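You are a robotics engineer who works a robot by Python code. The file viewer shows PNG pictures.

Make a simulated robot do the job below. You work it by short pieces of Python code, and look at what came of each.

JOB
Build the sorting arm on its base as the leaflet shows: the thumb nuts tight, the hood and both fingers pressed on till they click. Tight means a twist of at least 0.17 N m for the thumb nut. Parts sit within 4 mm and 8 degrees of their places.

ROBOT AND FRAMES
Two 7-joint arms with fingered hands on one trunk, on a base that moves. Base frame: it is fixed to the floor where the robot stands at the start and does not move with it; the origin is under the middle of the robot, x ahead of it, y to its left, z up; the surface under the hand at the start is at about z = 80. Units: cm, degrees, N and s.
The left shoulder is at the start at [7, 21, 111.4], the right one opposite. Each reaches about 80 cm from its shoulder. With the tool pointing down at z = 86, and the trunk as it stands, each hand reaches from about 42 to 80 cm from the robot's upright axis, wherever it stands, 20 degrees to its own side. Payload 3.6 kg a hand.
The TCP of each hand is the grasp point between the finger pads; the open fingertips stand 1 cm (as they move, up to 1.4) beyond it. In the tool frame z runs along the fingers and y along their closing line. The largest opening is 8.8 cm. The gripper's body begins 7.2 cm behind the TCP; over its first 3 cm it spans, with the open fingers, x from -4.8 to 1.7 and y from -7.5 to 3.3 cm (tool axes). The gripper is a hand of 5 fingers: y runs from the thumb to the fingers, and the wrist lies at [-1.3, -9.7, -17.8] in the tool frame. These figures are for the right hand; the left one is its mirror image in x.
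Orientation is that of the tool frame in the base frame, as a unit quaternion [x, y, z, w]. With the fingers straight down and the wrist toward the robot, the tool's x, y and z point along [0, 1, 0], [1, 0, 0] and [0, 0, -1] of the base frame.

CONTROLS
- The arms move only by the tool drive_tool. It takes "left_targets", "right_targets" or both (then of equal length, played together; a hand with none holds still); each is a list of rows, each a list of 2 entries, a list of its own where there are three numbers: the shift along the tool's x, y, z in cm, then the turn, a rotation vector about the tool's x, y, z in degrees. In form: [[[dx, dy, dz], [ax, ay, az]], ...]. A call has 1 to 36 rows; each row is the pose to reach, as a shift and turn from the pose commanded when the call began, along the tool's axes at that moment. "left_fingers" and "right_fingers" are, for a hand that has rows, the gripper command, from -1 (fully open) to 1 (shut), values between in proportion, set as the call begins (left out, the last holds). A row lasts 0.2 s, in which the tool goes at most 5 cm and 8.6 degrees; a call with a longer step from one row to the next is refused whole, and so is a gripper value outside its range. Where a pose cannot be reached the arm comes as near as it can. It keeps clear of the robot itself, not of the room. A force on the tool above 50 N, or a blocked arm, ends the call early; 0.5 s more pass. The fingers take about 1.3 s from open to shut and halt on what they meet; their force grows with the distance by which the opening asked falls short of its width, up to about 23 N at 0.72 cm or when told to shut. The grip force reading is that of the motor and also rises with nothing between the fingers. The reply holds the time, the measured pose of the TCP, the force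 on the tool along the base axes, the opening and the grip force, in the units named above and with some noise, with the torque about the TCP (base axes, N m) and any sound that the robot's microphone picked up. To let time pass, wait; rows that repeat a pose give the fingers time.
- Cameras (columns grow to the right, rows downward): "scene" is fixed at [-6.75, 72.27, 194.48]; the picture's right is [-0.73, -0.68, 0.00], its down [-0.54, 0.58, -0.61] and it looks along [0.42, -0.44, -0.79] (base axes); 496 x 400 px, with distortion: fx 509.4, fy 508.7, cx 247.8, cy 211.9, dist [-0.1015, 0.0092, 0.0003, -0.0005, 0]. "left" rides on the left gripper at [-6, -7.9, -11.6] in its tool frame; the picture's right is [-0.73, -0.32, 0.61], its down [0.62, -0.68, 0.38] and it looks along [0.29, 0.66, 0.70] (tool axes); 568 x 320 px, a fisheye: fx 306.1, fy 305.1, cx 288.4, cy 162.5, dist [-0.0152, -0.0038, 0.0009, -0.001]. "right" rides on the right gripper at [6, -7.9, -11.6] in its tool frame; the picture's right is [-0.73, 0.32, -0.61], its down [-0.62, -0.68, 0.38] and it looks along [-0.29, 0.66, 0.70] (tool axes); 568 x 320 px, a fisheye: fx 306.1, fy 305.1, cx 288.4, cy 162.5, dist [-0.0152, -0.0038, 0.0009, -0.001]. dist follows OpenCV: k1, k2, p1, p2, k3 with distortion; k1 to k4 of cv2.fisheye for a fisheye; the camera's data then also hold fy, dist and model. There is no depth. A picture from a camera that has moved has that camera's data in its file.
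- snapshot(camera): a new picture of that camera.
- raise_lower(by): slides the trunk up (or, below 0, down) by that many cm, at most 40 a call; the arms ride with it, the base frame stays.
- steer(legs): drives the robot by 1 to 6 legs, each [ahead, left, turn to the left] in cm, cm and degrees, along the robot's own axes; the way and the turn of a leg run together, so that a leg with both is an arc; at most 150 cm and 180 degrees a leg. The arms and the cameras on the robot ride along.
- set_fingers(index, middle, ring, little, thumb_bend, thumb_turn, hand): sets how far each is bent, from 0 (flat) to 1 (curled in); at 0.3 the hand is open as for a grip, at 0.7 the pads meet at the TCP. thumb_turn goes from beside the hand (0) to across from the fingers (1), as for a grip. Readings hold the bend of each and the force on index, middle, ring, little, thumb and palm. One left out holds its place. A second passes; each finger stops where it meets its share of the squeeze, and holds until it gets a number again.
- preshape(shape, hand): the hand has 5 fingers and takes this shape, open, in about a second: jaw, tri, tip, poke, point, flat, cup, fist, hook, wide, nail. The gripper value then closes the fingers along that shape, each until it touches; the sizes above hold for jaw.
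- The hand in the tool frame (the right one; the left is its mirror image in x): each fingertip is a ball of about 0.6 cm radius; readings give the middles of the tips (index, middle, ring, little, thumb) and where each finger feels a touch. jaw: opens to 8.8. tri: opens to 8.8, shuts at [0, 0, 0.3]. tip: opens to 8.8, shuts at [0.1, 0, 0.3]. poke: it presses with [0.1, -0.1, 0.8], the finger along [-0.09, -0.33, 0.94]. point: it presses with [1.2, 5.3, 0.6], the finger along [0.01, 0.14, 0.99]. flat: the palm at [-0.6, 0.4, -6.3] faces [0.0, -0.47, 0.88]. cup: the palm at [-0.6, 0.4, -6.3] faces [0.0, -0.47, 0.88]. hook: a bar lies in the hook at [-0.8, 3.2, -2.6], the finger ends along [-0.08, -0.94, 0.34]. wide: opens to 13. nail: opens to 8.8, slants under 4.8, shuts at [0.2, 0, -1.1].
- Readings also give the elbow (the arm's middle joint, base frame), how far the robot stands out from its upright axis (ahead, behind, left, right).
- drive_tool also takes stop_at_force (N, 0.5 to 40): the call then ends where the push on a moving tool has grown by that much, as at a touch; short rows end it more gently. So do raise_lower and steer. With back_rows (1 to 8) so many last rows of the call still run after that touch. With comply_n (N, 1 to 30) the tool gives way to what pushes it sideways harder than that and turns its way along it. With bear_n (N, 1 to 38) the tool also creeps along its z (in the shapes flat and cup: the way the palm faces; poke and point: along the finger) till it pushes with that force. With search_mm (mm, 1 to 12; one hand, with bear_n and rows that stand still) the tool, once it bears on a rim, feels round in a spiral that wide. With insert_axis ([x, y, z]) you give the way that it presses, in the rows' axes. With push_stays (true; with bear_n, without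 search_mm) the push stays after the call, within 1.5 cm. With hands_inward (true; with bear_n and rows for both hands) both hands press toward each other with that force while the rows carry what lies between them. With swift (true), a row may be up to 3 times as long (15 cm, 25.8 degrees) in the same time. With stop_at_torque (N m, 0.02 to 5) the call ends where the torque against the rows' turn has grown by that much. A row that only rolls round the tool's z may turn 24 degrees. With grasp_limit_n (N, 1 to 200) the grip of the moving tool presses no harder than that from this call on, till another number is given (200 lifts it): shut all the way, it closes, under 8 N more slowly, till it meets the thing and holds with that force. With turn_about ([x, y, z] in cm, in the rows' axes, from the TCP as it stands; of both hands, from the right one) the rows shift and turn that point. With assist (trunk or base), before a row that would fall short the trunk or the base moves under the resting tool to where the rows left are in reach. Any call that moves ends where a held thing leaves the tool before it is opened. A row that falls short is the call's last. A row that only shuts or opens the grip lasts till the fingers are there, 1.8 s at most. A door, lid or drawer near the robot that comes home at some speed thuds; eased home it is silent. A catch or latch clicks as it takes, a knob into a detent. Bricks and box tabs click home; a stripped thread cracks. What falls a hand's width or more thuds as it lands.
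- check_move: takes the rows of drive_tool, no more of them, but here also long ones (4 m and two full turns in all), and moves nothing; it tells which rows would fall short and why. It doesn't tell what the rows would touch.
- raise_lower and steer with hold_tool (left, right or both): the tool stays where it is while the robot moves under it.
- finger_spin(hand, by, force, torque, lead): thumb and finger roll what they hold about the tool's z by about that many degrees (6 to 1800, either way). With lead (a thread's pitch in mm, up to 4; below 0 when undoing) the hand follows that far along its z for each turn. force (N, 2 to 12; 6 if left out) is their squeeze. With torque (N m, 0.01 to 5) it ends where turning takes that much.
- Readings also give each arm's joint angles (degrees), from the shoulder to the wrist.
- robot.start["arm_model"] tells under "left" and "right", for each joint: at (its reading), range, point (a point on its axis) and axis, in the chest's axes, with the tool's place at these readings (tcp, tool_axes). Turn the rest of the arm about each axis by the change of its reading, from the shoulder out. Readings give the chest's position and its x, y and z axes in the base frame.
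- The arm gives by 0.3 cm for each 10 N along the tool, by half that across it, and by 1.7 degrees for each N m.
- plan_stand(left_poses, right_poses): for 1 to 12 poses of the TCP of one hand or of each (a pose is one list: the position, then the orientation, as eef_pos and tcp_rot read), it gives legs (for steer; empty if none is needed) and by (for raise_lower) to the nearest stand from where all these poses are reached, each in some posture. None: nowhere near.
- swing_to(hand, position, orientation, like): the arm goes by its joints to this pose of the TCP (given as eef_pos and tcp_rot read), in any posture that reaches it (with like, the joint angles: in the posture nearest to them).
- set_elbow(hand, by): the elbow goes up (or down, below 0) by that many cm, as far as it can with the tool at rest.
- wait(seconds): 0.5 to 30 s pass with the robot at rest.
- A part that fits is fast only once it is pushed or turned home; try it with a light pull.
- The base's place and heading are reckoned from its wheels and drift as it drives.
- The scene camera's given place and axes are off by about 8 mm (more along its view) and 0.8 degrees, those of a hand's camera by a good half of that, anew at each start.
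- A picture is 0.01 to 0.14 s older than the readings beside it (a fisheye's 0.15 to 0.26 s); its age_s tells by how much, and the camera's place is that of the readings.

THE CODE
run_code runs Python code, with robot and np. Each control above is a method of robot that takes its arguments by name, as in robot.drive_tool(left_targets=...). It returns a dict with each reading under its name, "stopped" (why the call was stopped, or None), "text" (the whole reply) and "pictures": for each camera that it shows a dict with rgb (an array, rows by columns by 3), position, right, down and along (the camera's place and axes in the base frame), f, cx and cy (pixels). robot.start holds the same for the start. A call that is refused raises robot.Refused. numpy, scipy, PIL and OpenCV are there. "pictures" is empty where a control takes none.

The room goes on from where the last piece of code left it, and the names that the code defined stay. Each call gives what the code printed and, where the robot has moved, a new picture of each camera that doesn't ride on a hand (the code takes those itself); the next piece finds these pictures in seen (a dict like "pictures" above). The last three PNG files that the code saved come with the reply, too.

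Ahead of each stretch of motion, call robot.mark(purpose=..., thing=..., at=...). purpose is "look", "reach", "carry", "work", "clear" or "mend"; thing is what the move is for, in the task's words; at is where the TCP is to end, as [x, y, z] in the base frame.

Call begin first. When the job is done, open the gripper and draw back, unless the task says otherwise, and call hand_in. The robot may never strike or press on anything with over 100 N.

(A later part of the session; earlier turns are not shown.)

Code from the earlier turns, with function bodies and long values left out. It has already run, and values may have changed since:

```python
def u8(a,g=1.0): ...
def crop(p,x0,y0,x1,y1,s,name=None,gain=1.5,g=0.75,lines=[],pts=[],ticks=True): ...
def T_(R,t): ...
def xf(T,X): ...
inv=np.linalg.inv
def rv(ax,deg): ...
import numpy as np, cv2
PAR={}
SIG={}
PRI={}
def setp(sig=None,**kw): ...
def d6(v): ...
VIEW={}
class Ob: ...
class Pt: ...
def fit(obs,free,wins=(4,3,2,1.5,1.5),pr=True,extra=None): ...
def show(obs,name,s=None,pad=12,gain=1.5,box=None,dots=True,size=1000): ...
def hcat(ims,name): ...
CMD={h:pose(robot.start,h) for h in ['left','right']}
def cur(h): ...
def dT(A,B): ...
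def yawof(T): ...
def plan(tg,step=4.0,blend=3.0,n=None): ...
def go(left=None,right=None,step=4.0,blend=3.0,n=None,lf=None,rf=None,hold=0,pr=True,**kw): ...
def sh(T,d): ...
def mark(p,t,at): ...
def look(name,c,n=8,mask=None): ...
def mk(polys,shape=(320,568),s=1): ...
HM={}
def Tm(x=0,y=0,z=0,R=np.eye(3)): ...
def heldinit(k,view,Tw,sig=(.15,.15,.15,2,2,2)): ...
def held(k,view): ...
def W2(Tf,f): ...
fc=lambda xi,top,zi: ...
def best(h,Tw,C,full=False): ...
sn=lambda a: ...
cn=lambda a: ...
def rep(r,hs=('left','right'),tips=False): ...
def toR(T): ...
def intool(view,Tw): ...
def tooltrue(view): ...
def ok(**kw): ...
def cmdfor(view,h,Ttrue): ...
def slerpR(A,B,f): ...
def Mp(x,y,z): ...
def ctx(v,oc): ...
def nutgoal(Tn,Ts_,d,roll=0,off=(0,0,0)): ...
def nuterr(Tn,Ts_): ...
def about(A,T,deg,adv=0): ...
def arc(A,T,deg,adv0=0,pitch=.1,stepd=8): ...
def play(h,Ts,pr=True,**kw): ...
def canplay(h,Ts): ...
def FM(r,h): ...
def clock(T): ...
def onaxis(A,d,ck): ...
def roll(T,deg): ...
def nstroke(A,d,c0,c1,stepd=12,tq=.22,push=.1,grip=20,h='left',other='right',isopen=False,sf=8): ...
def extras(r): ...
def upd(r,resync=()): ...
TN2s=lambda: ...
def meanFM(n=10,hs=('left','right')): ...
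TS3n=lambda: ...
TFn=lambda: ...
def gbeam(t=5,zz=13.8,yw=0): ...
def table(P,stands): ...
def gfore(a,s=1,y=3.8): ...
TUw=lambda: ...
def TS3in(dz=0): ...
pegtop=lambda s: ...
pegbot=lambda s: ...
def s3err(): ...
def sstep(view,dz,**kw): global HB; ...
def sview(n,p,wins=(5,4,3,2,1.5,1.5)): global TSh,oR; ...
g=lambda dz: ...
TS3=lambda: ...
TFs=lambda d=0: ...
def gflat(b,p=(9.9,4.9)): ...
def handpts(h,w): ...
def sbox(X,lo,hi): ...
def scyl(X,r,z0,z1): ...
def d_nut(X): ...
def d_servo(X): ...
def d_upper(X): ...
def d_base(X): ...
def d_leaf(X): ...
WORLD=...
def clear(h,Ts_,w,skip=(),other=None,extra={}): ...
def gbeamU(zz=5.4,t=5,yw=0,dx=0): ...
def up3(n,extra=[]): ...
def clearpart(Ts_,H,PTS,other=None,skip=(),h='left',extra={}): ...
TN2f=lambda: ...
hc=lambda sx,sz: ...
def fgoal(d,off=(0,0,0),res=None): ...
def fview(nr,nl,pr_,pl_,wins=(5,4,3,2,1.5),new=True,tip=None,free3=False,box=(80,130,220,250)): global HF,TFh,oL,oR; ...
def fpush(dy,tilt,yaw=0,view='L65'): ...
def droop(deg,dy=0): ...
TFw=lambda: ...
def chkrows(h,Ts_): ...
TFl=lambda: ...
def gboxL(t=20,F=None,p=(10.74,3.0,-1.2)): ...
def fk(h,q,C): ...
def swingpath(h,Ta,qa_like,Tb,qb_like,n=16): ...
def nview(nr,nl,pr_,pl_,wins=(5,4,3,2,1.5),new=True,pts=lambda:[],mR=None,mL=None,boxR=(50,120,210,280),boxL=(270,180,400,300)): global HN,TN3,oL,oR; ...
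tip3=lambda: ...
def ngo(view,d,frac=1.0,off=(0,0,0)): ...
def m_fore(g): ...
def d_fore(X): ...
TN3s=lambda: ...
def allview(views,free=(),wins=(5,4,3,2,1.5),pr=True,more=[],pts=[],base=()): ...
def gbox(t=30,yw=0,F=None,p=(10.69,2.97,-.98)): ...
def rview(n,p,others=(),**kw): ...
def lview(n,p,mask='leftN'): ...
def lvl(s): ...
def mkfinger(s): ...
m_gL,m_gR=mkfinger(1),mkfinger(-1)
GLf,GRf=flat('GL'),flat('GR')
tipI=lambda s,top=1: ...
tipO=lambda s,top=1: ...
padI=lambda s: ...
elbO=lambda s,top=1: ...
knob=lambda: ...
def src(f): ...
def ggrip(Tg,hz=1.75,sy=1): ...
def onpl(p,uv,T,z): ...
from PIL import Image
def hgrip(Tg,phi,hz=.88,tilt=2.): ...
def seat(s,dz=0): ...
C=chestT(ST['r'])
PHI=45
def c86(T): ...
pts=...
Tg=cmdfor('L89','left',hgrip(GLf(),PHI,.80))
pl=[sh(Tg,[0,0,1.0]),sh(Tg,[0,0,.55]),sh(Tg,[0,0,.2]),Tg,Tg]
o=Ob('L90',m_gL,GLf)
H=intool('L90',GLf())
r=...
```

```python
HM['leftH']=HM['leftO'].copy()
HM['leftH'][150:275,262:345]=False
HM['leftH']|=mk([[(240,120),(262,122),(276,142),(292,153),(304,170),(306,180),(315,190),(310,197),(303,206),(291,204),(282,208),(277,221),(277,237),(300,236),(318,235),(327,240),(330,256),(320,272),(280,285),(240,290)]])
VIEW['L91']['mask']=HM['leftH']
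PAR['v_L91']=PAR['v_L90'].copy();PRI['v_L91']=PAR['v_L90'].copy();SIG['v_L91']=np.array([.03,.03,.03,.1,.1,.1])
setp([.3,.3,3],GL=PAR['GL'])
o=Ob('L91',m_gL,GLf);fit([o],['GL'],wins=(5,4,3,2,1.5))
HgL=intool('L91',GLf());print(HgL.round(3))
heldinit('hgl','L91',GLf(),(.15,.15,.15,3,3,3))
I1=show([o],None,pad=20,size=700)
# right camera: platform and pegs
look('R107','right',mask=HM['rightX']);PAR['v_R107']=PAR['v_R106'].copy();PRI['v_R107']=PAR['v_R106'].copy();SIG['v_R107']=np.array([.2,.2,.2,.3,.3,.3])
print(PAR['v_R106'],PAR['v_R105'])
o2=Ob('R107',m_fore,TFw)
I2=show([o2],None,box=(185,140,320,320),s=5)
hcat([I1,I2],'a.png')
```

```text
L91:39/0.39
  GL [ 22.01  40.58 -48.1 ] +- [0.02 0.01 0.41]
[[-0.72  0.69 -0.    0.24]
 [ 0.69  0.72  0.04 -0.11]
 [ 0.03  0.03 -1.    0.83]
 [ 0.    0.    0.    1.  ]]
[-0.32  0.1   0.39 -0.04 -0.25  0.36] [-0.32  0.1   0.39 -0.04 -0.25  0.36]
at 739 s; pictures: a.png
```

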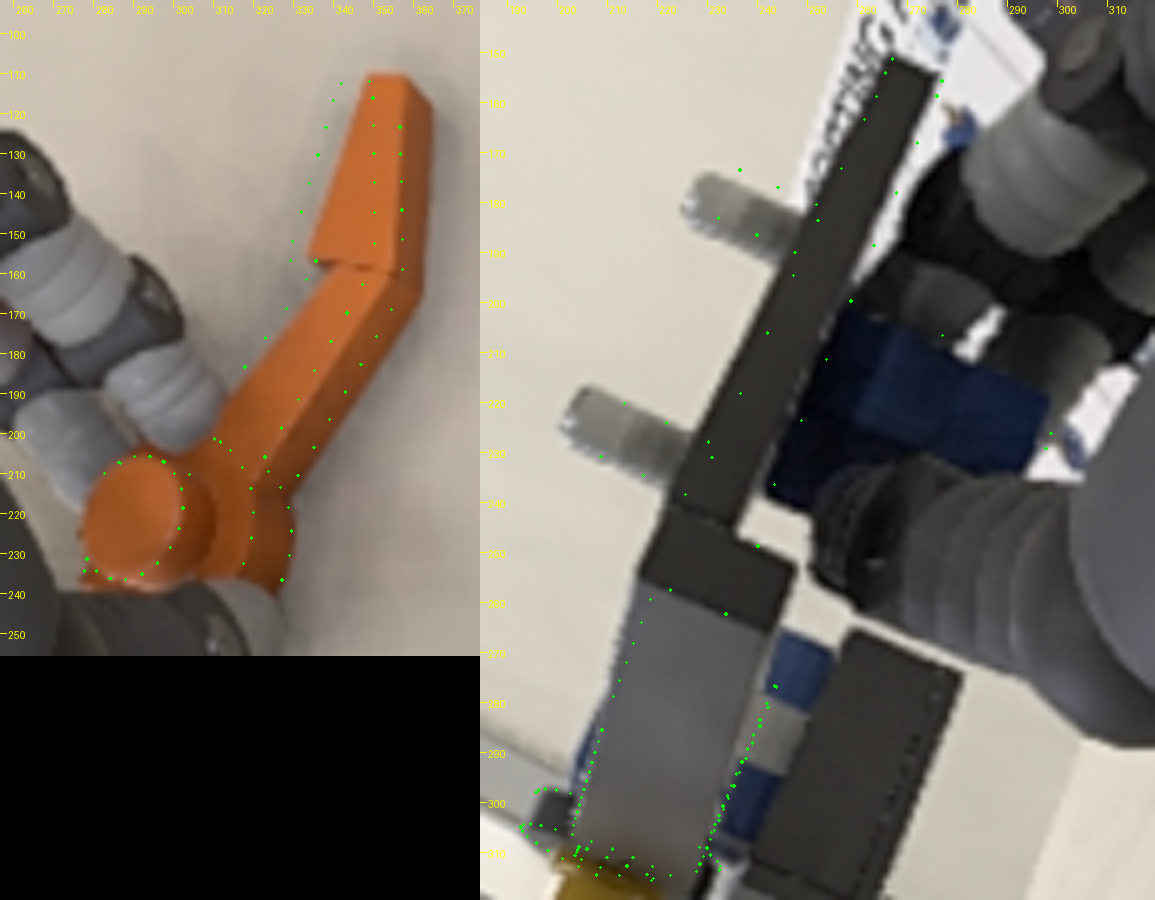

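```python
Th=held('hgl','L91')
pts=[Pt('L91',W2(Th,tipI(1)),(348.3,110.3)),Pt('L91',W2(Th,tipO(1)),(357.8,110.3)),Pt('L91',W2(Th,padI(1)),(333.5,156)),Pt('L91',W2(Th,knob),(289.5,220.5)),Pt('L91',W2(Th,tipO(1,0)),(364.5,118))]
fit(pts,['hgl'],wins=(3,3))
o=Ob('L91',m_gL,Th);fit([o]+pts,['hgl'],wins=(3,2,1.5))
HgL=intool('L91',Th());print(HgL.round(3))
I1=show([o],None,pad=20,size=800)
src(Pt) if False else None
ptsR=[Pt('R107',W2(TFw,pegtop(1)),(227.2,177.8)),Pt('R107',W2(TFw,pegtop(-1)),(202.7,220.5)),Pt('R107',W2(TFw,fc(1,1,1)),(267.2,150.5)),Pt('R107',W2(TFw,fc(1,1,0)),(276.5,154.5)),Pt('R107',W2(TFw,fc(1,0,1)),(216.2,254.8))]
for k in ('fseat','s3','useat'): print(k,SIG[k],PRI[k].round(2))
O=allview(['R107'],pts=ptsR,wins=(3,2,1.5))
I2=show(O['R107'],None,box=(185,140,320,320),s=5)
hcat([I1,I2],'a.png');print(PAR['v_R107'])
```

```text
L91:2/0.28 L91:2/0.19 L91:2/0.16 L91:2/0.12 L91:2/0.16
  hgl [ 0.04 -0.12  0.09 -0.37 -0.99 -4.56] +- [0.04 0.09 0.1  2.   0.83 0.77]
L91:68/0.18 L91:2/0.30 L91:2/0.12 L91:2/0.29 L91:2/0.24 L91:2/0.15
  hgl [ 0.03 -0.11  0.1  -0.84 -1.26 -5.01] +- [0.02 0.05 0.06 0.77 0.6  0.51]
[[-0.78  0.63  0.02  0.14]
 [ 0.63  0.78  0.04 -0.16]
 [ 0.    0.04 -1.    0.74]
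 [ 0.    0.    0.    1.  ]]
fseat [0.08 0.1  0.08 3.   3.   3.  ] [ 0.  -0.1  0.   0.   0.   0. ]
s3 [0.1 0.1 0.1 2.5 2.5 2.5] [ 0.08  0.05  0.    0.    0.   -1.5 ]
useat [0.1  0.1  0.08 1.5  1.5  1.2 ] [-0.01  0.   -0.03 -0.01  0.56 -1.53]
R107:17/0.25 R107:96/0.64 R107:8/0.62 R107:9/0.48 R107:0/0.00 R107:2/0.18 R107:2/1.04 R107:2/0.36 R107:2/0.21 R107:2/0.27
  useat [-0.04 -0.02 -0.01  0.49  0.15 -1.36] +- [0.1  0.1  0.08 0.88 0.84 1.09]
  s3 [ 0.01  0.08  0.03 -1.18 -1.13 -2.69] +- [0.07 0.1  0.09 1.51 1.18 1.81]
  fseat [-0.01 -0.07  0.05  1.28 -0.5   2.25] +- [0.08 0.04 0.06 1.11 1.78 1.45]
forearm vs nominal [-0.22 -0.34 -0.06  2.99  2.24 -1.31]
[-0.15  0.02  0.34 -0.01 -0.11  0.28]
at 739 s; pictures: a.png
```

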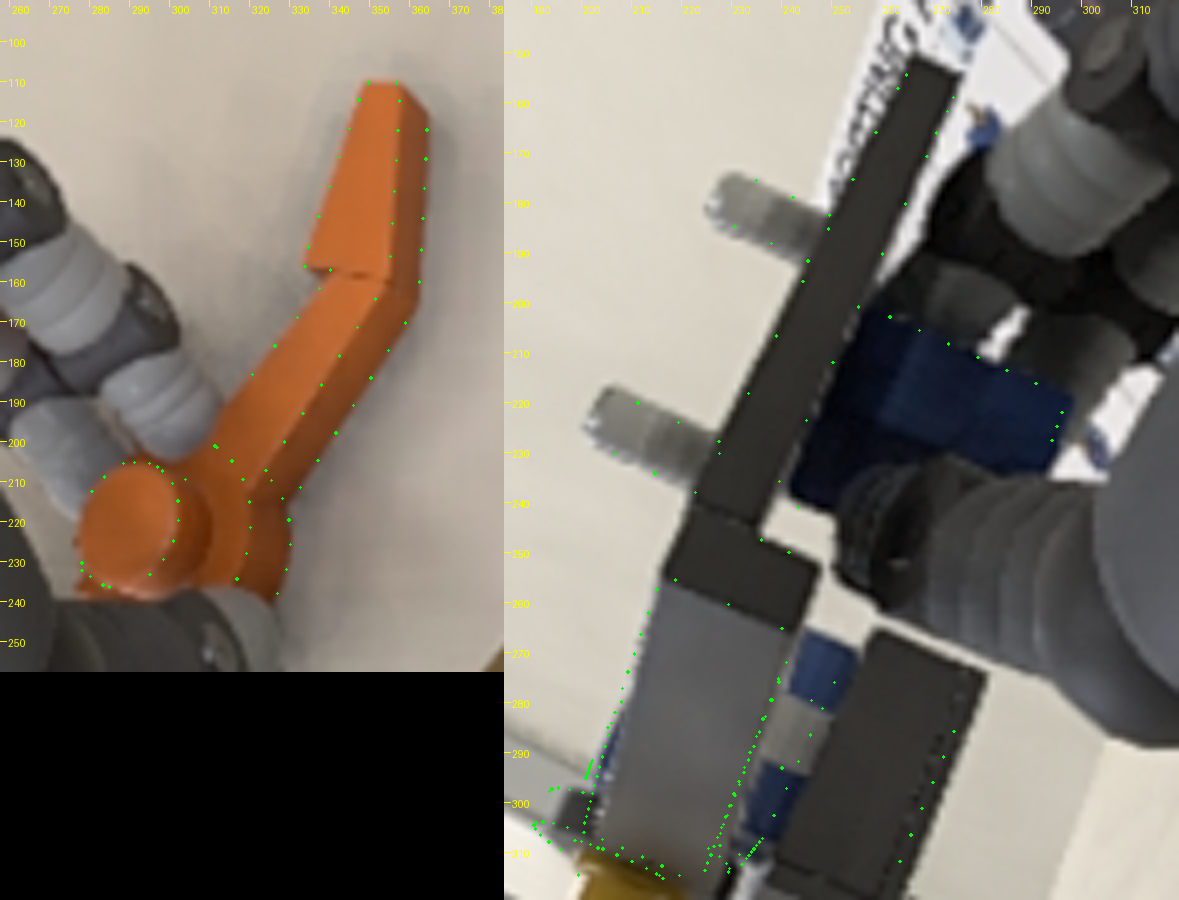

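```python
def ptsfinger(s):
    P=[[0,0,.4,.45],[0,0,1.1,.5]]+[[cn(a)*.9,sn(a)*.9,.4,.45] for a in range(0,360,45)]+[[x,y*s,.4,.5] for x,y in [(1.5,-.6),(2.5,-1),(3.5,-1.3),(4.5,-1),(5.8,-.8)]]
    return np.array(P,float)
Hi=inv(HgL)
off=cmdfor('L91','left',tooltrue('L91'))  # == CMD
T0=CMD['left']
def LT(dz,dx=0,dy=0): return toR(sh(seat(-1,dz),Tm()[:3,:3]@[dx,dy,0])@Hi)
Tend=LT(3.2)
w1=sh(T0,[0,0,5])
w2=T_(slerpR(T0,Tend,.55),Mp(-17,-14,19))
w3=T_(slerpR(T0,Tend,.9),Mp(-4,-10.5,28))
w4=LT(6,0,-1)
wp=[w1,w2,w3,w4,Tend]
pl=plan({'left':wp},4.0,4.0)['left'];print(len(pl))
print(clear('left',pl[3:],2.0,other=(cur('right'),.6)))
print(clearpart(pl[3:],HgL,ptsfinger(1),other=(cur('right'),.6)))
print(chkrows('left',pl)[:400])
print(chkrows('left',plan({'left':wp+[LT(-.5)]},4.0,4.0)['left'])[:100])
print(best('left',LT(0),C,True))
```

```text
16
{'fore': (1.9, 12, [-0.0, -1.6, 0.2])}
{'fore': (1.9, 12, [0.0, 0.0, 0.4])}
left hand would fall short: row 7, 8, 9, 10, 11, 12, 13, 14, 15, 16 (row 7: joint 4, 5 at its end (1 is at the shoulder); short by 1.1 cm and 1.0 degrees; another posture of the arm reaches the last pose; with assist the robot looks for a place from which the rows are in reach)
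left fingertips at the last pose, as now bent (base frame): [[44.6, 9.8, 104.6], [45.4, 11.1, 104.7], [43.8, 12.8, 110.4]
left hand would fall short: row 7, 8, 9, 10, 11, 12, 13, 14, 15, 16, 17 (row 7: joint 4, 5 at its en
(18, array([  86.,   22., -128.,  126.,   15.,  -62.,   94.]), array([ 36.,  41., 134.]))
at 739 s; pictures: scene
```

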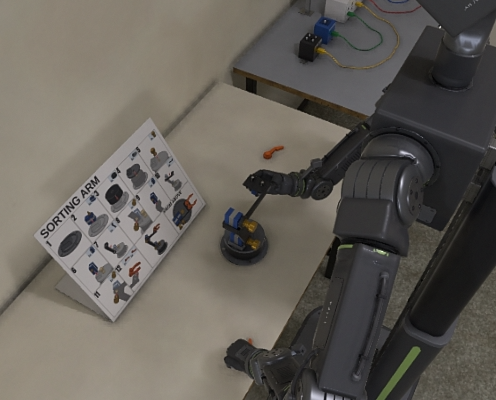

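```python
def yawed(T,yaw,p): return T_(rv([0,0,1],yaw-yawof(T))@T[:3,:3],p)
print(yawof(Tend),xf(inv(Tm()),T0[:3,3]).round(1))
res={}
for y2 in (-20,-40,-60):
  for y3 in (-27,-45):
    for (p2,p3) in [((-20,-7,16),(-11,-4,27)),((-22,-4,18),(-11,-2,27)),((-16,-11,14),(-4,-11,24.5))]:
        wp=[yawed(T0,-8,T0[:3,3]+[0,0,5]),yawed(Tend,y2,Mp(*p2)),yawed(Tend,y3,Mp(*p3)),LT(5,-2,-1),Tend]
        pl=plan({'left':wp+[LT(-.5)]},4.0,4.0)['left']
        c=canplay('left',pl);print(y2,y3,p2,len(pl),c if c is True else c[27:140],clearpart(pl[3:-3],HgL,ptsfinger(1)))
```

```text
-27.117589269922266 [-28.9 -16.4   0.8]
-20 -27 (-20, -7, 16) 17  row 8, 9, 10, 11, 12, 13, 14, 15, 16, 17 (row 8: joint 3, 5 at its end (1 is at the shoulder); short by 3.5 cm a {'servo3': (2.8, 5, [5.8, -0.8, 0.4]), 'fore': (2.3, 5, [5.8, -0.8, 0.4])}
-20 -27 (-22, -4, 18) 17  row 7, 8, 9, 10, 11, 12, 13, 14, 15, 16, 17 (row 7: joint 3, 5 at its end (1 is at the shoulder); short by 2.4 c {'servo3': (2.8, 5, [5.8, -0.8, 0.4]), 'fore': (2.0, 5, [5.8, -0.8, 0.4])}
-20 -27 (-16, -11, 14) 16  row 9, 10, 11, 12, 13, 14, 15, 16 (row 9: joint 3, 4, 5 at its end (1 is at the shoulder); short by 2.4 cm and 1 {}
-20 -45 (-20, -7, 16) 17  row 8, 9, 10, 11, 12, 13, 14, 15, 16, 17 (row 8: joint 3, 5 at its end (1 is at the shoulder); short by 3.6 cm a {}
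-20 -45 (-22, -4, 18) 17  row 7, 8, 9, 10, 11, 12, 13, 14, 15, 16, 17 (row 7: joint 3, 5 at its end (1 is at the shoulder); short by 2.4 c {'fore': (2.5, 5, [5.8, -0.8, 0.4])}
-20 -45 (-16, -11, 14) 16  row 9, 10, 11, 12, 13, 14, 15, 16 (row 9: joint 3, 4, 5 at its end (1 is at the shoulder); short by 1.7 cm and 3 {}
-40 -27 (-20, -7, 16) 17  row 8, 9, 10, 11, 12, 13, 14, 15, 16, 17 (row 8: joint 3, 5 at its end (1 is at the shoulder); short by 3.9 cm a {}
-40 -27 (-22, -4, 18) 17  row 7, 8, 9, 10, 11, 12, 13, 14, 15, 16, 17 (row 7: joint 3, 5 at its end (1 is at the shoulder); short by 3.7 c {'fore': (2.4, 5, [5.8, -0.8, 0.4])}
-40 -27 (-16, -11, 14) 17  row 10, 11, 12, 13, 14, 15, 16, 17 (row 10: joint 3, 4, 5 at its end (1 is at the shoulder); short by 2.0 cm and {}
-40 -45 (-20, -7, 16) 17  row 7, 8, 9, 10, 11, 12, 13, 14, 15, 16, 17 (row 7: joint 3, 5 at its end (1 is at the shoulder); short by 0.7 c {}
-40 -45 (-22, -4, 18) 17  row 7, 8, 9, 10, 11, 12, 13, 14, 15, 16, 17 (row 7: joint 3, 5 at its end (1 is at the shoulder); short by 3.7 c {}
-40 -45 (-16, -11, 14) 17  row 10, 11, 12, 13, 14, 15, 16, 17 (row 10: joint 3, 5 at its end (1 is at the shoulder); short by 3.0 cm and 1. {}
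-60 -27 (-20, -7, 16) 21  row 9, 10, 11, 12, 13, 14, 15, 16, 17, 18, 19, 20, 21 (row 9: joint 3, 5 at its end (1 is at the shoulder); shor {}
-60 -27 (-22, -4, 18) 21  row 8, 9, 10, 11, 12, 13, 14, 15, 16, 17, 18, 19, 20, 21 (row 8: joint 3, 5 at its end (1 is at the shoulder); s {'fore': (2.3, 9, [5.8, -0.8, 0.4])}
-60 -27 (-16, -11, 14) 20  row 13, 14, 15, 16, 17, 18, 19, 20 (row 13: joint 3, 5 at its end (1 is at the shoulder); short by 3.4 cm and 7. {}
-60 -45 (-20, -7, 16) 20  row 9, 10, 11, 12, 13, 14, 15, 16, 17, 18, 19, 20 (row 9: joint 3, 5 at its end (1 is at the shoulder); short by {}
-60 -45 (-22, -4, 18) 20  row 8, 9, 10, 11, 12, 13, 14, 15, 16, 17, 18, 19, 20 (row 8: joint 3, 5 at its end (1 is at the shoulder); short {}
-60 -45 (-16, -11, 14) 19  row 11, 12, 13, 14, 15, 16, 17, 18, 19 (row 11: joint 3, 5 at its end (1 is at the shoulder); short by 3.0 cm an {}
at 739 s; pictures: scene
```

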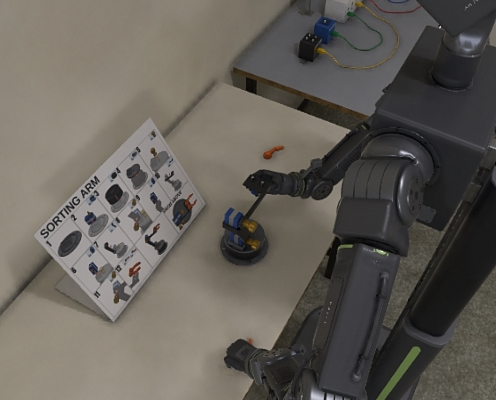

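```python
good=[]
for y1,h1 in ((-35,4),(-50,4),(-50,7),(-65,5)):
  for y2 in (-35,-50,-65):
    for (p2,p3) in [((-18,-10,15),(-6,-8,26.5))]:
        wp=[sh(T0,[0,0,1.5]),yawed(T0,y1,T0[:3,3]+[1,-.5,h1]),yawed(Tend,y2,Mp(*p2)),yawed(Tend,-38,Mp(*p3)),LT(5,-1.5,-1),Tend]
        pl=plan({'left':wp+[LT(-.5)]},4.0,2.0)['left']
        c=canplay('left',pl);print(y1,h1,y2,p2,len(pl),c if c is True else c[27:140],clearpart(pl[3:-3],HgL,ptsfinger(1)))
```

```text
-35 4 -35 (-18, -10, 15) 20  row 13, 14, 15, 16 (row 13: joint 4 at its end (1 is at the shoulder); short by 0.9 cm and 0.0 degrees; another  {'table': (2.8, 0, [1.5, -0.6, 0.4])}
-35 4 -50 (-18, -10, 15) 20  row 14, 15, 16 (row 14: joint 4 at its end (1 is at the shoulder); short by 3.6 cm and 3.0 degrees; another post {'table': (2.8, 0, [1.5, -0.6, 0.4])}
-35 4 -65 (-18, -10, 15) 20  row 14, 15, 16 (row 14: joint 4 at its end (1 is at the shoulder); short by 2.0 cm and 3.0 degrees; another post {'table': (2.9, 0, [1.5, -0.6, 0.4])}
-50 4 -35 (-18, -10, 15) 22  row 15, 16, 17, 18 (row 15: joint 4 at its end (1 is at the shoulder); short by 0.6 cm and 0.0 degrees; another  {'table': (2.4, 0, [1.5, -0.6, 0.4])}
-50 4 -50 (-18, -10, 15) 22  row 16, 17, 18 (row 16: joint 4 at its end (1 is at the shoulder); short by 3.5 cm and 2.0 degrees; another post {'table': (2.4, 0, [1.5, -0.6, 0.4])}
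-50 4 -65 (-18, -10, 15) 22  row 16, 17, 18 (row 16: joint 4 at its end (1 is at the shoulder); short by 2.6 cm and 4.0 degrees; another post {'table': (2.4, 0, [1.5, -0.6, 0.4])}
-50 7 -35 (-18, -10, 15) 21  row 15, 16, 17 (row 15: joint 4 at its end (1 is at the shoulder); short by 3.9 cm and 1.0 degrees; another post {}
-50 7 -50 (-18, -10, 15) 21  row 15, 16, 17 (row 15: joint 4 at its end (1 is at the shoulder); short by 2.8 cm and 2.0 degrees; another post {}
-50 7 -65 (-18, -10, 15) 21  row 15, 16, 17 (row 15: joint 4 at its end (1 is at the shoulder); short by 2.0 cm and 3.0 degrees; another post {}
-65 5 -35 (-18, -10, 15) 25  row 18, 19, 20, 21 (row 18: joint 4 at its end (1 is at the shoulder); short by 0.8 cm and 0.0 degrees; another  {'table': (2.4, 0, [1.5, -0.6, 0.4])}
-65 5 -50 (-18, -10, 15) 24  row 18, 19, 20 (row 18: joint 4 at its end (1 is at the shoulder); short by 3.5 cm and 2.0 degrees; another post {'table': (2.4, 0, [1.5, -0.6, 0.4])}
-65 5 -65 (-18, -10, 15) 24  row 18, 19, 20 (row 18: joint 4 at its end (1 is at the shoulder); short by 2.6 cm and 4.0 degrees; another post {'table': (2.4, 0, [1.5, -0.6, 0.4])}
at 739 s; pictures: scene
```

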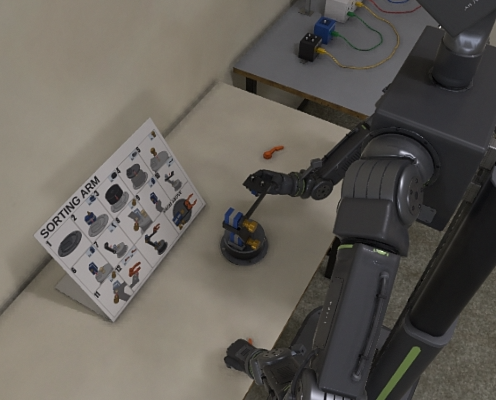

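```python
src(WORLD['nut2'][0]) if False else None
WORLD['nut3']=(WORLD['nut2'][0],TN3s)
print(xf(inv(Tm()),TN3s()[:3,3]),xf(inv(Tm()),TN2f()[:3,3]))
cands={}
for nm,P in {'low':[(-14,-13.5,9),(2,-12,17),(4.5,-7,24.3)],'low2':[(-14,-13.5,8),(4,-12,15),(5,-7,24)],'over':[(-19,-3,15),(-12,2,26),(0,-.5,26.3)],'over2':[(-19,-1,14),(-13,4,25.5),(0,1,26.3)]}.items():
  for y1,y2 in ((-35,-35),(-35,-45),(-28,-32)):
        wp=[sh(T0,[0,0,1.5]),yawed(T0,y1,T0[:3,3]+[1,-.5,4]),yawed(Tend,y2,Mp(*P[0])),yawed(Tend,y2,Mp(*P[1])),yawed(Tend,-30,Mp(*P[2])),Tend]
        pl=plan({'left':wp+[LT(-.5)]},4.0,2.0)['left'];cands[nm,y1,y2]=wp
        c=canplay('left',pl);print(nm,y1,y2,len(pl),c if c is True else c[27:130],{k:v[:2] for k,v in clearpart(pl[4:-3],HgL,ptsfinger(1)).items()},{k:v[:2] for k,v in clear('left',pl[4:-3],2.0,other=(cur('right'),.6)).items()})
```

```text
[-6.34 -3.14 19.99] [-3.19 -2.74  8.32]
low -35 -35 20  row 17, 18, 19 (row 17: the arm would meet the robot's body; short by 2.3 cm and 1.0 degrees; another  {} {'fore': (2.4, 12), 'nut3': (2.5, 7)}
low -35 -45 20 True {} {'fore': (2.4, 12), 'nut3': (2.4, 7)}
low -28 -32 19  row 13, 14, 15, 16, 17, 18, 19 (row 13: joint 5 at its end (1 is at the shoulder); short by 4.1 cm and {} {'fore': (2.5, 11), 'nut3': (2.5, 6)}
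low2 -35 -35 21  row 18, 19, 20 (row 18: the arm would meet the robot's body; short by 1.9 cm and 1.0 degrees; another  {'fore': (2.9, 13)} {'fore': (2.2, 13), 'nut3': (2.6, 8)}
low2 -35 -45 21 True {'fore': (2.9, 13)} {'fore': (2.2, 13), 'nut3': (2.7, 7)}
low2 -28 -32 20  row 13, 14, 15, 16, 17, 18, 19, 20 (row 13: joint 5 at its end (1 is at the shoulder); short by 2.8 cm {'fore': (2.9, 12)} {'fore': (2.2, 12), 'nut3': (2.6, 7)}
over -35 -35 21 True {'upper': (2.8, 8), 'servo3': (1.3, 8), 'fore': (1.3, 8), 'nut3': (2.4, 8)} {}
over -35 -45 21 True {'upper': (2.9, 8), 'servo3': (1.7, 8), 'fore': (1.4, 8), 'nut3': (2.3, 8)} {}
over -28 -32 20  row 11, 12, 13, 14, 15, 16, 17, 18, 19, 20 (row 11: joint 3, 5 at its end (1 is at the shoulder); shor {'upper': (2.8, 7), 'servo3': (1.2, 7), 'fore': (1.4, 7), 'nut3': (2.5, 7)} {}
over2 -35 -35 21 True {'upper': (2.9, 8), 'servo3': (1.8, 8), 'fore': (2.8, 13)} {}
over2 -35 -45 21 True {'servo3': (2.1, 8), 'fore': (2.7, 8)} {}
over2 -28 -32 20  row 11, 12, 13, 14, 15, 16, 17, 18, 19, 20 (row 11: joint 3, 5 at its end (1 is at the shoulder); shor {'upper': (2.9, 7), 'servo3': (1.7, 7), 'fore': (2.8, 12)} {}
at 739 s; pictures: scene
```

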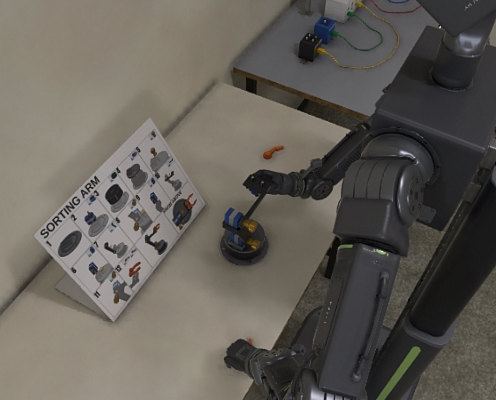

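```python
P=[(-22,-4,17),(-15,1.5,27.3),(-1,.5,27.8)]
wpa=[sh(T0,[0,0,1.5]),yawed(T0,-42,T0[:3,3]+[2,-.5,5])]
wpb=[yawed(Tend,-42,Mp(*P[0])),yawed(Tend,-42,Mp(*P[1])),yawed(Tend,-32,Mp(*P[2])),LT(5.3,-.5,0),LT(3.4)]
pl=plan({'left':wpa+wpb+[LT(-.5)]},4.0,2.0)['left']
c=canplay('left',pl);print(len(pl),c,clearpart(pl[4:-3],HgL,ptsfinger(1)),clear('left',pl[4:-3],2.0,other=(cur('right'),.6)))
if c is True:
    mark('carry','left finger',LT(0))
    r=go(left=wpa,step=3.5,blend=1.0)
    print(r['left_fingertips'])
    pl=plan({'left':wpb},4.0,2.5)['left']
    c=canplay('left',plan({'left':wpb+[LT(-.5)]},4.0,2.5)['left']);print(c,len(pl))
    if c is True and r['left_gripper_force']>8 and r['left_joint angles'][5]<0:
        r=play('left',pl+[pl[-1]]*2);rep(r,['right']);print(r['left_fingertips'])
    lview('L92','L85','leftH');look('R108','right',mask=HM['rightX'])
    f2=lambda n:Image.fromarray(u8(cv2.resize(VIEW[n]['rgb'].astype(np.float32),None,fx=2,fy=2,interpolation=cv2.INTER_CUBIC)*1.4,.75))
    f2('L92').save('a.png');f2('R108').save('b.png')
```

```text
22 True {} {}
left pos [23.94 40.32 86.08] z [ 0.03 -0.01 -1.  ] yaw -41.5 F [-0.1, 0.1, -0.2] M [-0.01, 0.01, -0.02] w 1.7 gf 12.0 q [-37, 66, -18, 103, 104, -18, -79] dcmd [-0.16 -0.11 -0.08 -0.09  0.06 -0.51]
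  touch [[-0.66, 0.85, 0.27], [0.58, 1.17, 0.29], None, None, [0.03, -1.05, 0.23]] [4.4, 6.5, 0.1, 0.0, 10.3, 0.0]
[[-0.81, 1.29, 0.22], [0.73, 1.38, 0.27], [2.11, -0.43, -5.54], [3.09, -0.49, -5.9], [-0.11, -1.48, 0.22]]
True 15
left pos [ 43.8   11.06 105.09] z [ 0.09  0.06 -0.99] yaw -27.2 F [0.43, -0.44, -0.56] M [0.05, 0.0, 0.04] w 1.73 gf 11.8 q [41, 32, -77, 131, 16, -79, 46] dcmd [ 0.12  0.04 -0.12 -0.19  0.11  0.11]
  touch [[-0.67, 1.02, 0.33], [0.57, 1.15, 0.28], None, None, [0.0, -1.03, 0.19]] [4.4, 7.1, 0.0, 0.0, 10.8, 0.1]
right pos [45.19 11.66 98.93] z [-0.19  0.9   0.39] yaw 11.5 F [-0.25, 0.1, -0.07] M [-0.03, 0.01, -0.01] w 0.69 gf 12.3 q [17, 28, -78, 72, 40, 58, 95] dcmd [ 0.02 -0.01 -0.08 -0.26  0.42 -0.4 ]
  touch [[0.84, 0.69, 0.38], [-0.82, 0.63, 0.28], None, None, [-0.05, -0.66, 0.2]] [7.6, 5.0, 0.0, 0.1, 11.7, 0.0]
[[-0.81, 1.29, 0.22], [0.73, 1.38, 0.27], [2.11, -0.43, -5.54], [3.09, -0.49, -5.9], [-0.11, -1.48, 0.22]]
at 744 s; pictures: scene, a.png, b.png
```

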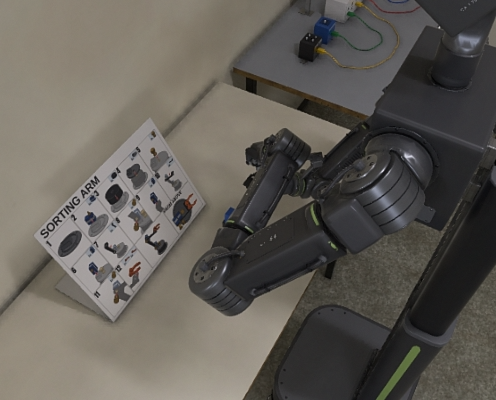

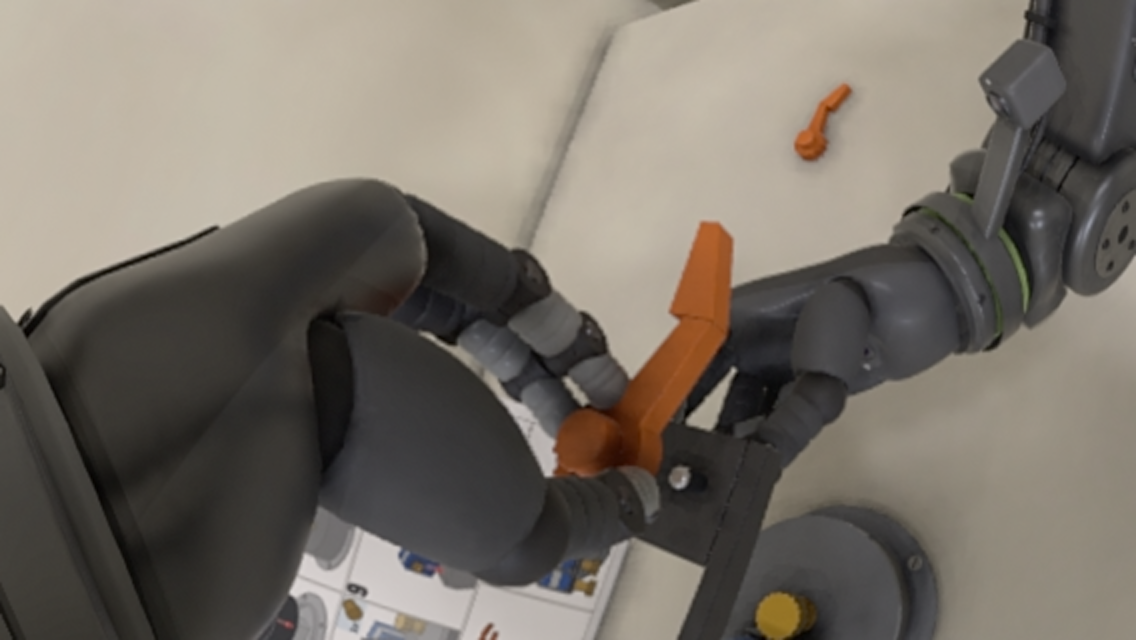

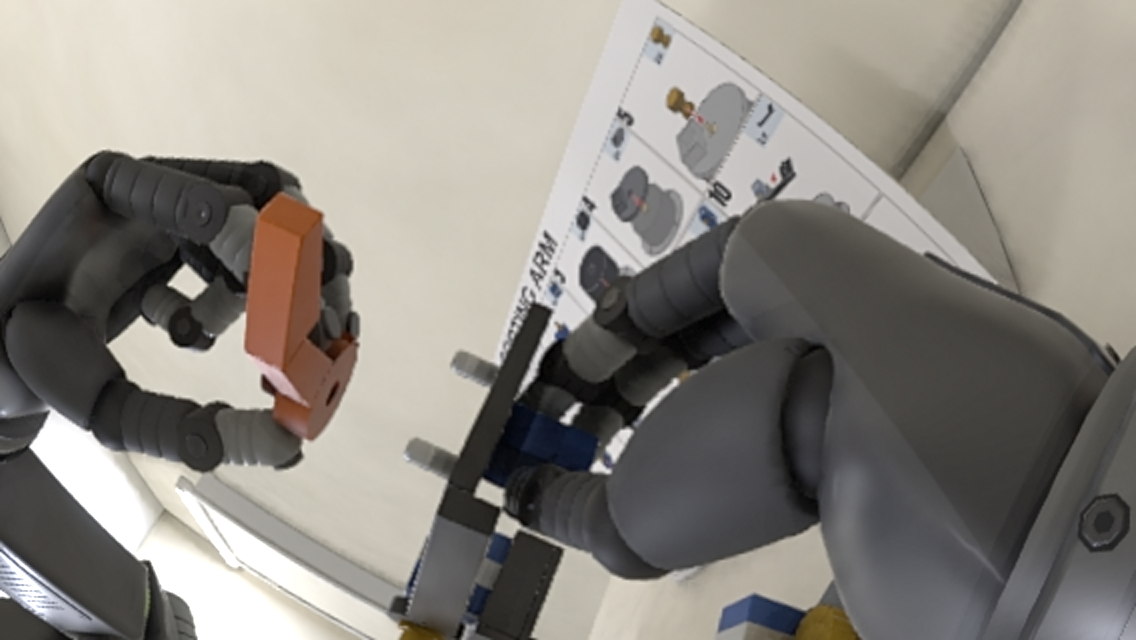

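```python
PAR['v_R108']=PAR['v_R107'].copy();PRI['v_R108']=PAR['v_R107'].copy();SIG['v_R108']=np.array([.15,.15,.15,.2,.2,.2])
SIG['v_L92']=np.array([.4,.4,.4,.4,.4,.4])
Th=held('hgl','L92')
crop(VIEW['R108'],110,85,290,300,5,'a.png',gain=1.3,pts=[xf(Th(),[0,0,0]),xf(Th(),tipI(1)()),xf(Th(),tipO(1,0)())]) if False else None
I1=show([Ob('R108',m_gL,Th),Ob('R108',m_fore,TFw)],'a.png',box=(110,85,290,300),s=6)
I2=show([Ob('L92',m_gL,Th),Ob('L92',m_fore,TFw)],'b.png',box=(260,100,410,320),s=6)
```

```text
at 744 s; pictures: a.png, b.png
```

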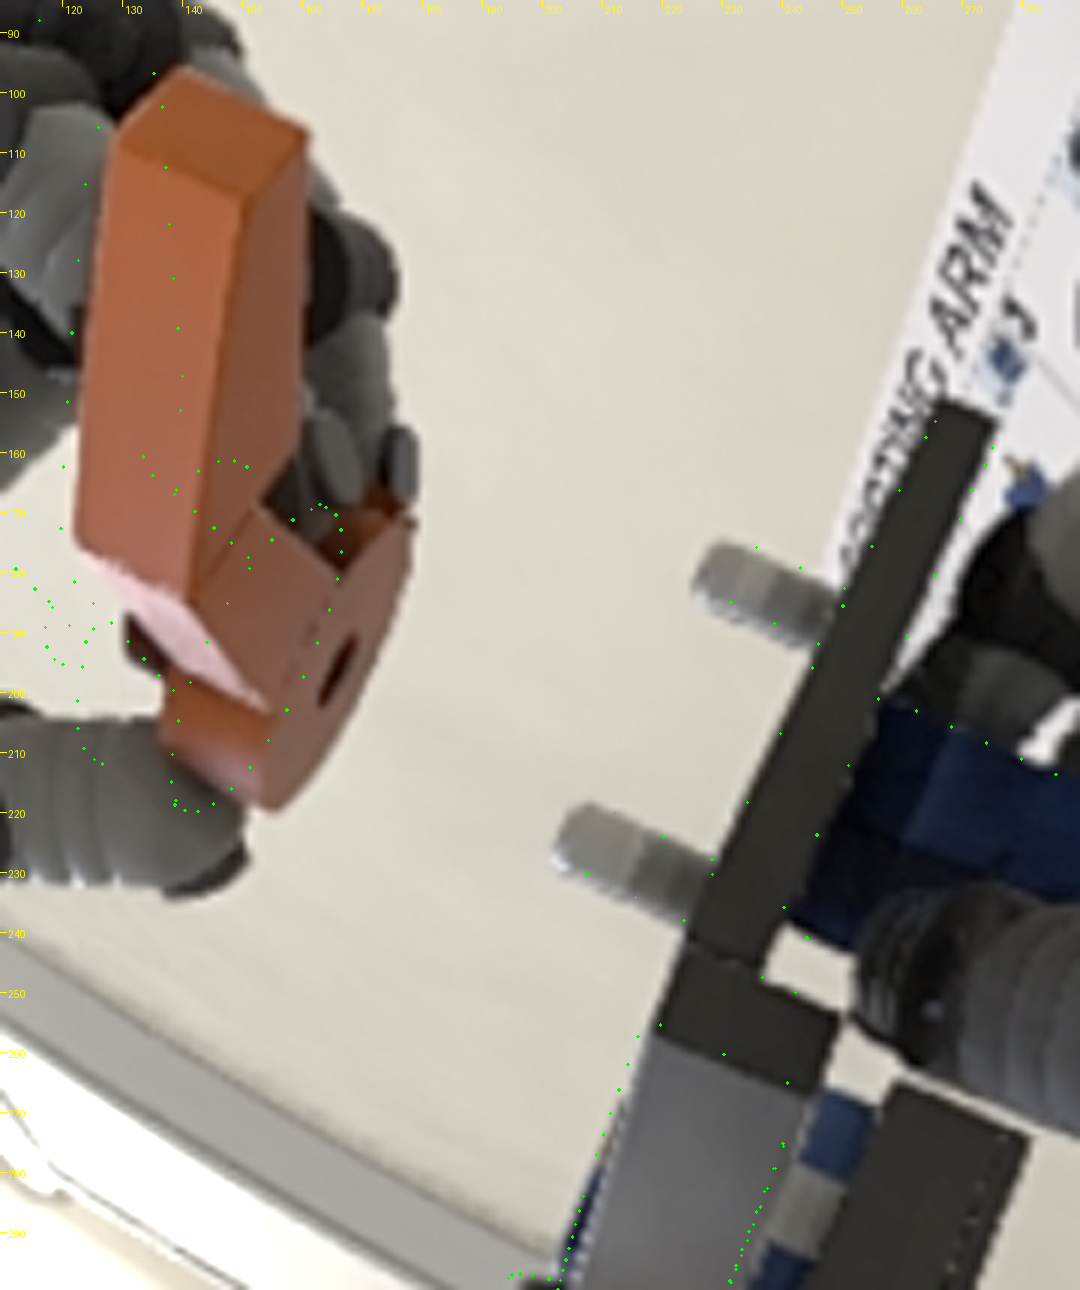

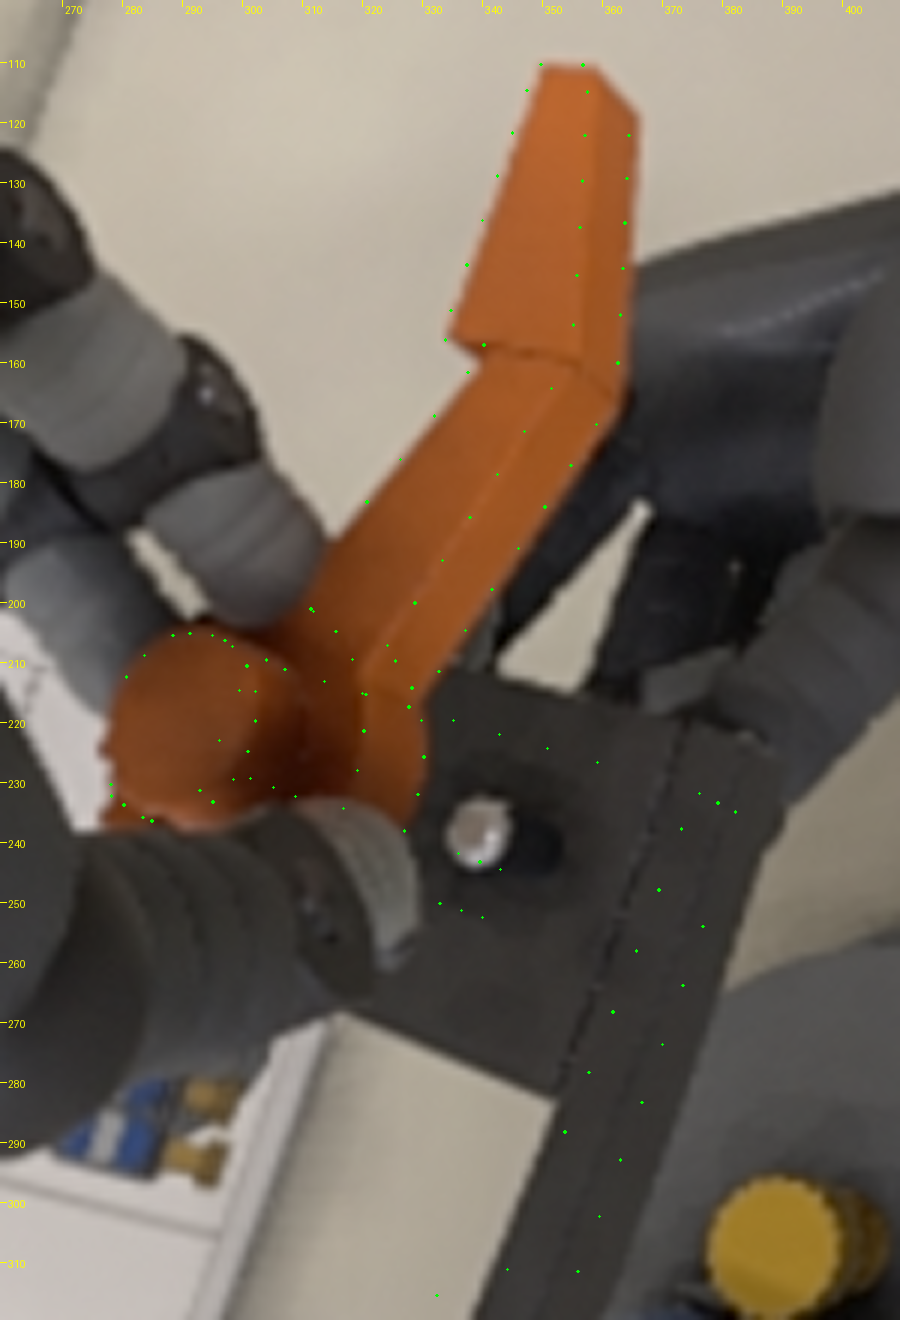

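```python
PC=np.array([PAR['fg'][0],PAR['fg'][1],PAR['fp'][4]]);TPbase=TFw()@T_(np.eye(3),PC)
setp([.4,.4,.4,2,2,2],plat=np.zeros(6))
TP=lambda:TPbase@d6(PAR['plat'])@T_(np.eye(3),-PC)
def seat(s,dz=0): return TP()@T_(np.eye(3),np.array(pegbot(s)())+[0,0,dz])
Th=held('hgl','L92');setp([.08,.08,.08,2,2,2],hgl=PAR['hgl'])
K=lambda *a:(lambda:list(a))
ft=lambda xi:(lambda:[PAR['fp'][xi],PAR['fh'][1],PAR['fp'][4]])
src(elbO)
pR=[Pt('R108',W2(Th,K(0,0,0)),(166.0,196.2)),Pt('R108',W2(Th,tipI(1)),(139.2,95.8)),Pt('R108',W2(Th,tipO(1)),(129,107.5)),Pt('R108',W2(Th,tipI(1,0)),(161.2,106.2)),Pt('R108',W2(Th,tipO(1,0)),(150.5,117.8)),
    Pt('R108',W2(TP,pegtop(1)),(227,178.5)),Pt('R108',W2(TP,pegtop(-1)),(203.5,222.3)),Pt('R108',W2(TP,fc(1,1,1)),(265.5,150.5)),Pt('R108',W2(TP,fc(1,1,0)),(275.7,154.7)),Pt('R108',W2(TP,fc(1,0,1)),(218.2,256.5))]
pL=[Pt('L92',W2(TP,pegtop(-1)),(339.3,238.3)),Pt('L92',W2(TP,ft(0)),(352,283)),Pt('L92',W2(TP,ft(1)),(373.5,219.5),1),Pt('L92',W2(Th,tipI(1)),(349.8,110.3)),Pt('L92',W2(Th,tipO(1)),(359,110.8)),Pt('L92',W2(Th,tipO(1,0)),(366,118.5)),Pt('L92',W2(Th,padI(1)),(334.3,156))]
setp([.04,.04,.03,.05,.05],fg=PAR['fg']);setp([.06,.06,.06,.04,.01],fp=PAR['fp']);setp([.03,.05,.03,.05,.06],gh=PAR['gh']);setp(.06,gp=PAR['gp'])
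fr=['v_L92','v_R108','hgl','plat','gp','gh','fg','fp']
fit(pR+pL,fr,wins=(3,3))
VIEW['R108']['mask']=HM['rightX']|mk([[(0,60),(175,70),(150,100),(138,94),(127,106),(120,150),(0,200)],[(162,108),(180,130),(181,168),(168,168),(163,175),(154,167),(161,158)],[(40,190),(135,203),(136,210),(150,219),(153,232),(135,237),(40,230)]])
oo=[Ob('R108',m_gL,Th),Ob('R108',m_fore,TP),Ob('L92',m_gL,Th),Ob('L92',m_fore,TP,occ=[(m_gL,Th)])]
fit(oo+pR+pL+ctx('L92',[(m_fore,TP),(m_gL,Th)]),fr,wins=(3,2,1.5,1.2))
print(PAR['v_L92'],PAR['v_R108'])
print('finger in seat frame',dT(seat(-1),Th()))
hcat([show(oo[:2],None,box=(110,85,290,300),s=5),show(oo[2:],None,box=(260,100,410,320),s=5)],'a.png')
```

```text
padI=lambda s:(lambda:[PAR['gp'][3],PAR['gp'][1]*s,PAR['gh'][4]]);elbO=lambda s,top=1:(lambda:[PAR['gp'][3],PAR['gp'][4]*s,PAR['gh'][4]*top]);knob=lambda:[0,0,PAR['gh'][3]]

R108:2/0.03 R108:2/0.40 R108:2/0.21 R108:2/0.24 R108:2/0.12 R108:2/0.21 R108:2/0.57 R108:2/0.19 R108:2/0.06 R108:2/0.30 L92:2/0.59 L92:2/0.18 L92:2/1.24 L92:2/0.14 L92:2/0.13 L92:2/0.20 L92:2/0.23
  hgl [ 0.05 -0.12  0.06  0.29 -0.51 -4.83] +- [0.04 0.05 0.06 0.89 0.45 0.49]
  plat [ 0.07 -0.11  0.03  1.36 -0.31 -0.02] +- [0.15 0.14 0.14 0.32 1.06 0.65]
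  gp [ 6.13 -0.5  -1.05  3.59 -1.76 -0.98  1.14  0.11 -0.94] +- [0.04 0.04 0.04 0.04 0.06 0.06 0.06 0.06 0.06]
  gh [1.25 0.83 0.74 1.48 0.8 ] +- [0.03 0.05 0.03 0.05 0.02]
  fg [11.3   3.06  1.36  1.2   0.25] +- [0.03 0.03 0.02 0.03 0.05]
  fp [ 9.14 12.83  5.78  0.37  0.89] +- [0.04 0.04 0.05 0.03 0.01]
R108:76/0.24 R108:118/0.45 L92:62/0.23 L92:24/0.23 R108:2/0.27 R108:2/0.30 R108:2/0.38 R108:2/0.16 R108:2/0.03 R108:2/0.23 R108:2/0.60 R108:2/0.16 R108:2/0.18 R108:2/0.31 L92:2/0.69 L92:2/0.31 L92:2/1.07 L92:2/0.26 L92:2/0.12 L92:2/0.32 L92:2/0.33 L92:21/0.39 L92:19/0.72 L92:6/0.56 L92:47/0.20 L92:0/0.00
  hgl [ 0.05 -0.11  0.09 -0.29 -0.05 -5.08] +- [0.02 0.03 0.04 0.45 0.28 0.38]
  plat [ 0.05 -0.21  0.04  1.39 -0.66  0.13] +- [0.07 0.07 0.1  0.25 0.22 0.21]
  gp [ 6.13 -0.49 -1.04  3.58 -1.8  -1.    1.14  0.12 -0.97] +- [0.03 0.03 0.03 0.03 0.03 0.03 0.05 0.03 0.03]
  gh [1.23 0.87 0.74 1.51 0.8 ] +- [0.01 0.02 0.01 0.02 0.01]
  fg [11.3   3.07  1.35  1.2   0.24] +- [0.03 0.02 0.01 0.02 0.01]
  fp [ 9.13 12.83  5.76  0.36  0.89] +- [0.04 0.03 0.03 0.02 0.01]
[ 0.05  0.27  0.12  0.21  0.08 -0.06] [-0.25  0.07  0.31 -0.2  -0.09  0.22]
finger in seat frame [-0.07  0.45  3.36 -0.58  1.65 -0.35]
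at 744 s; pictures: a.png
```

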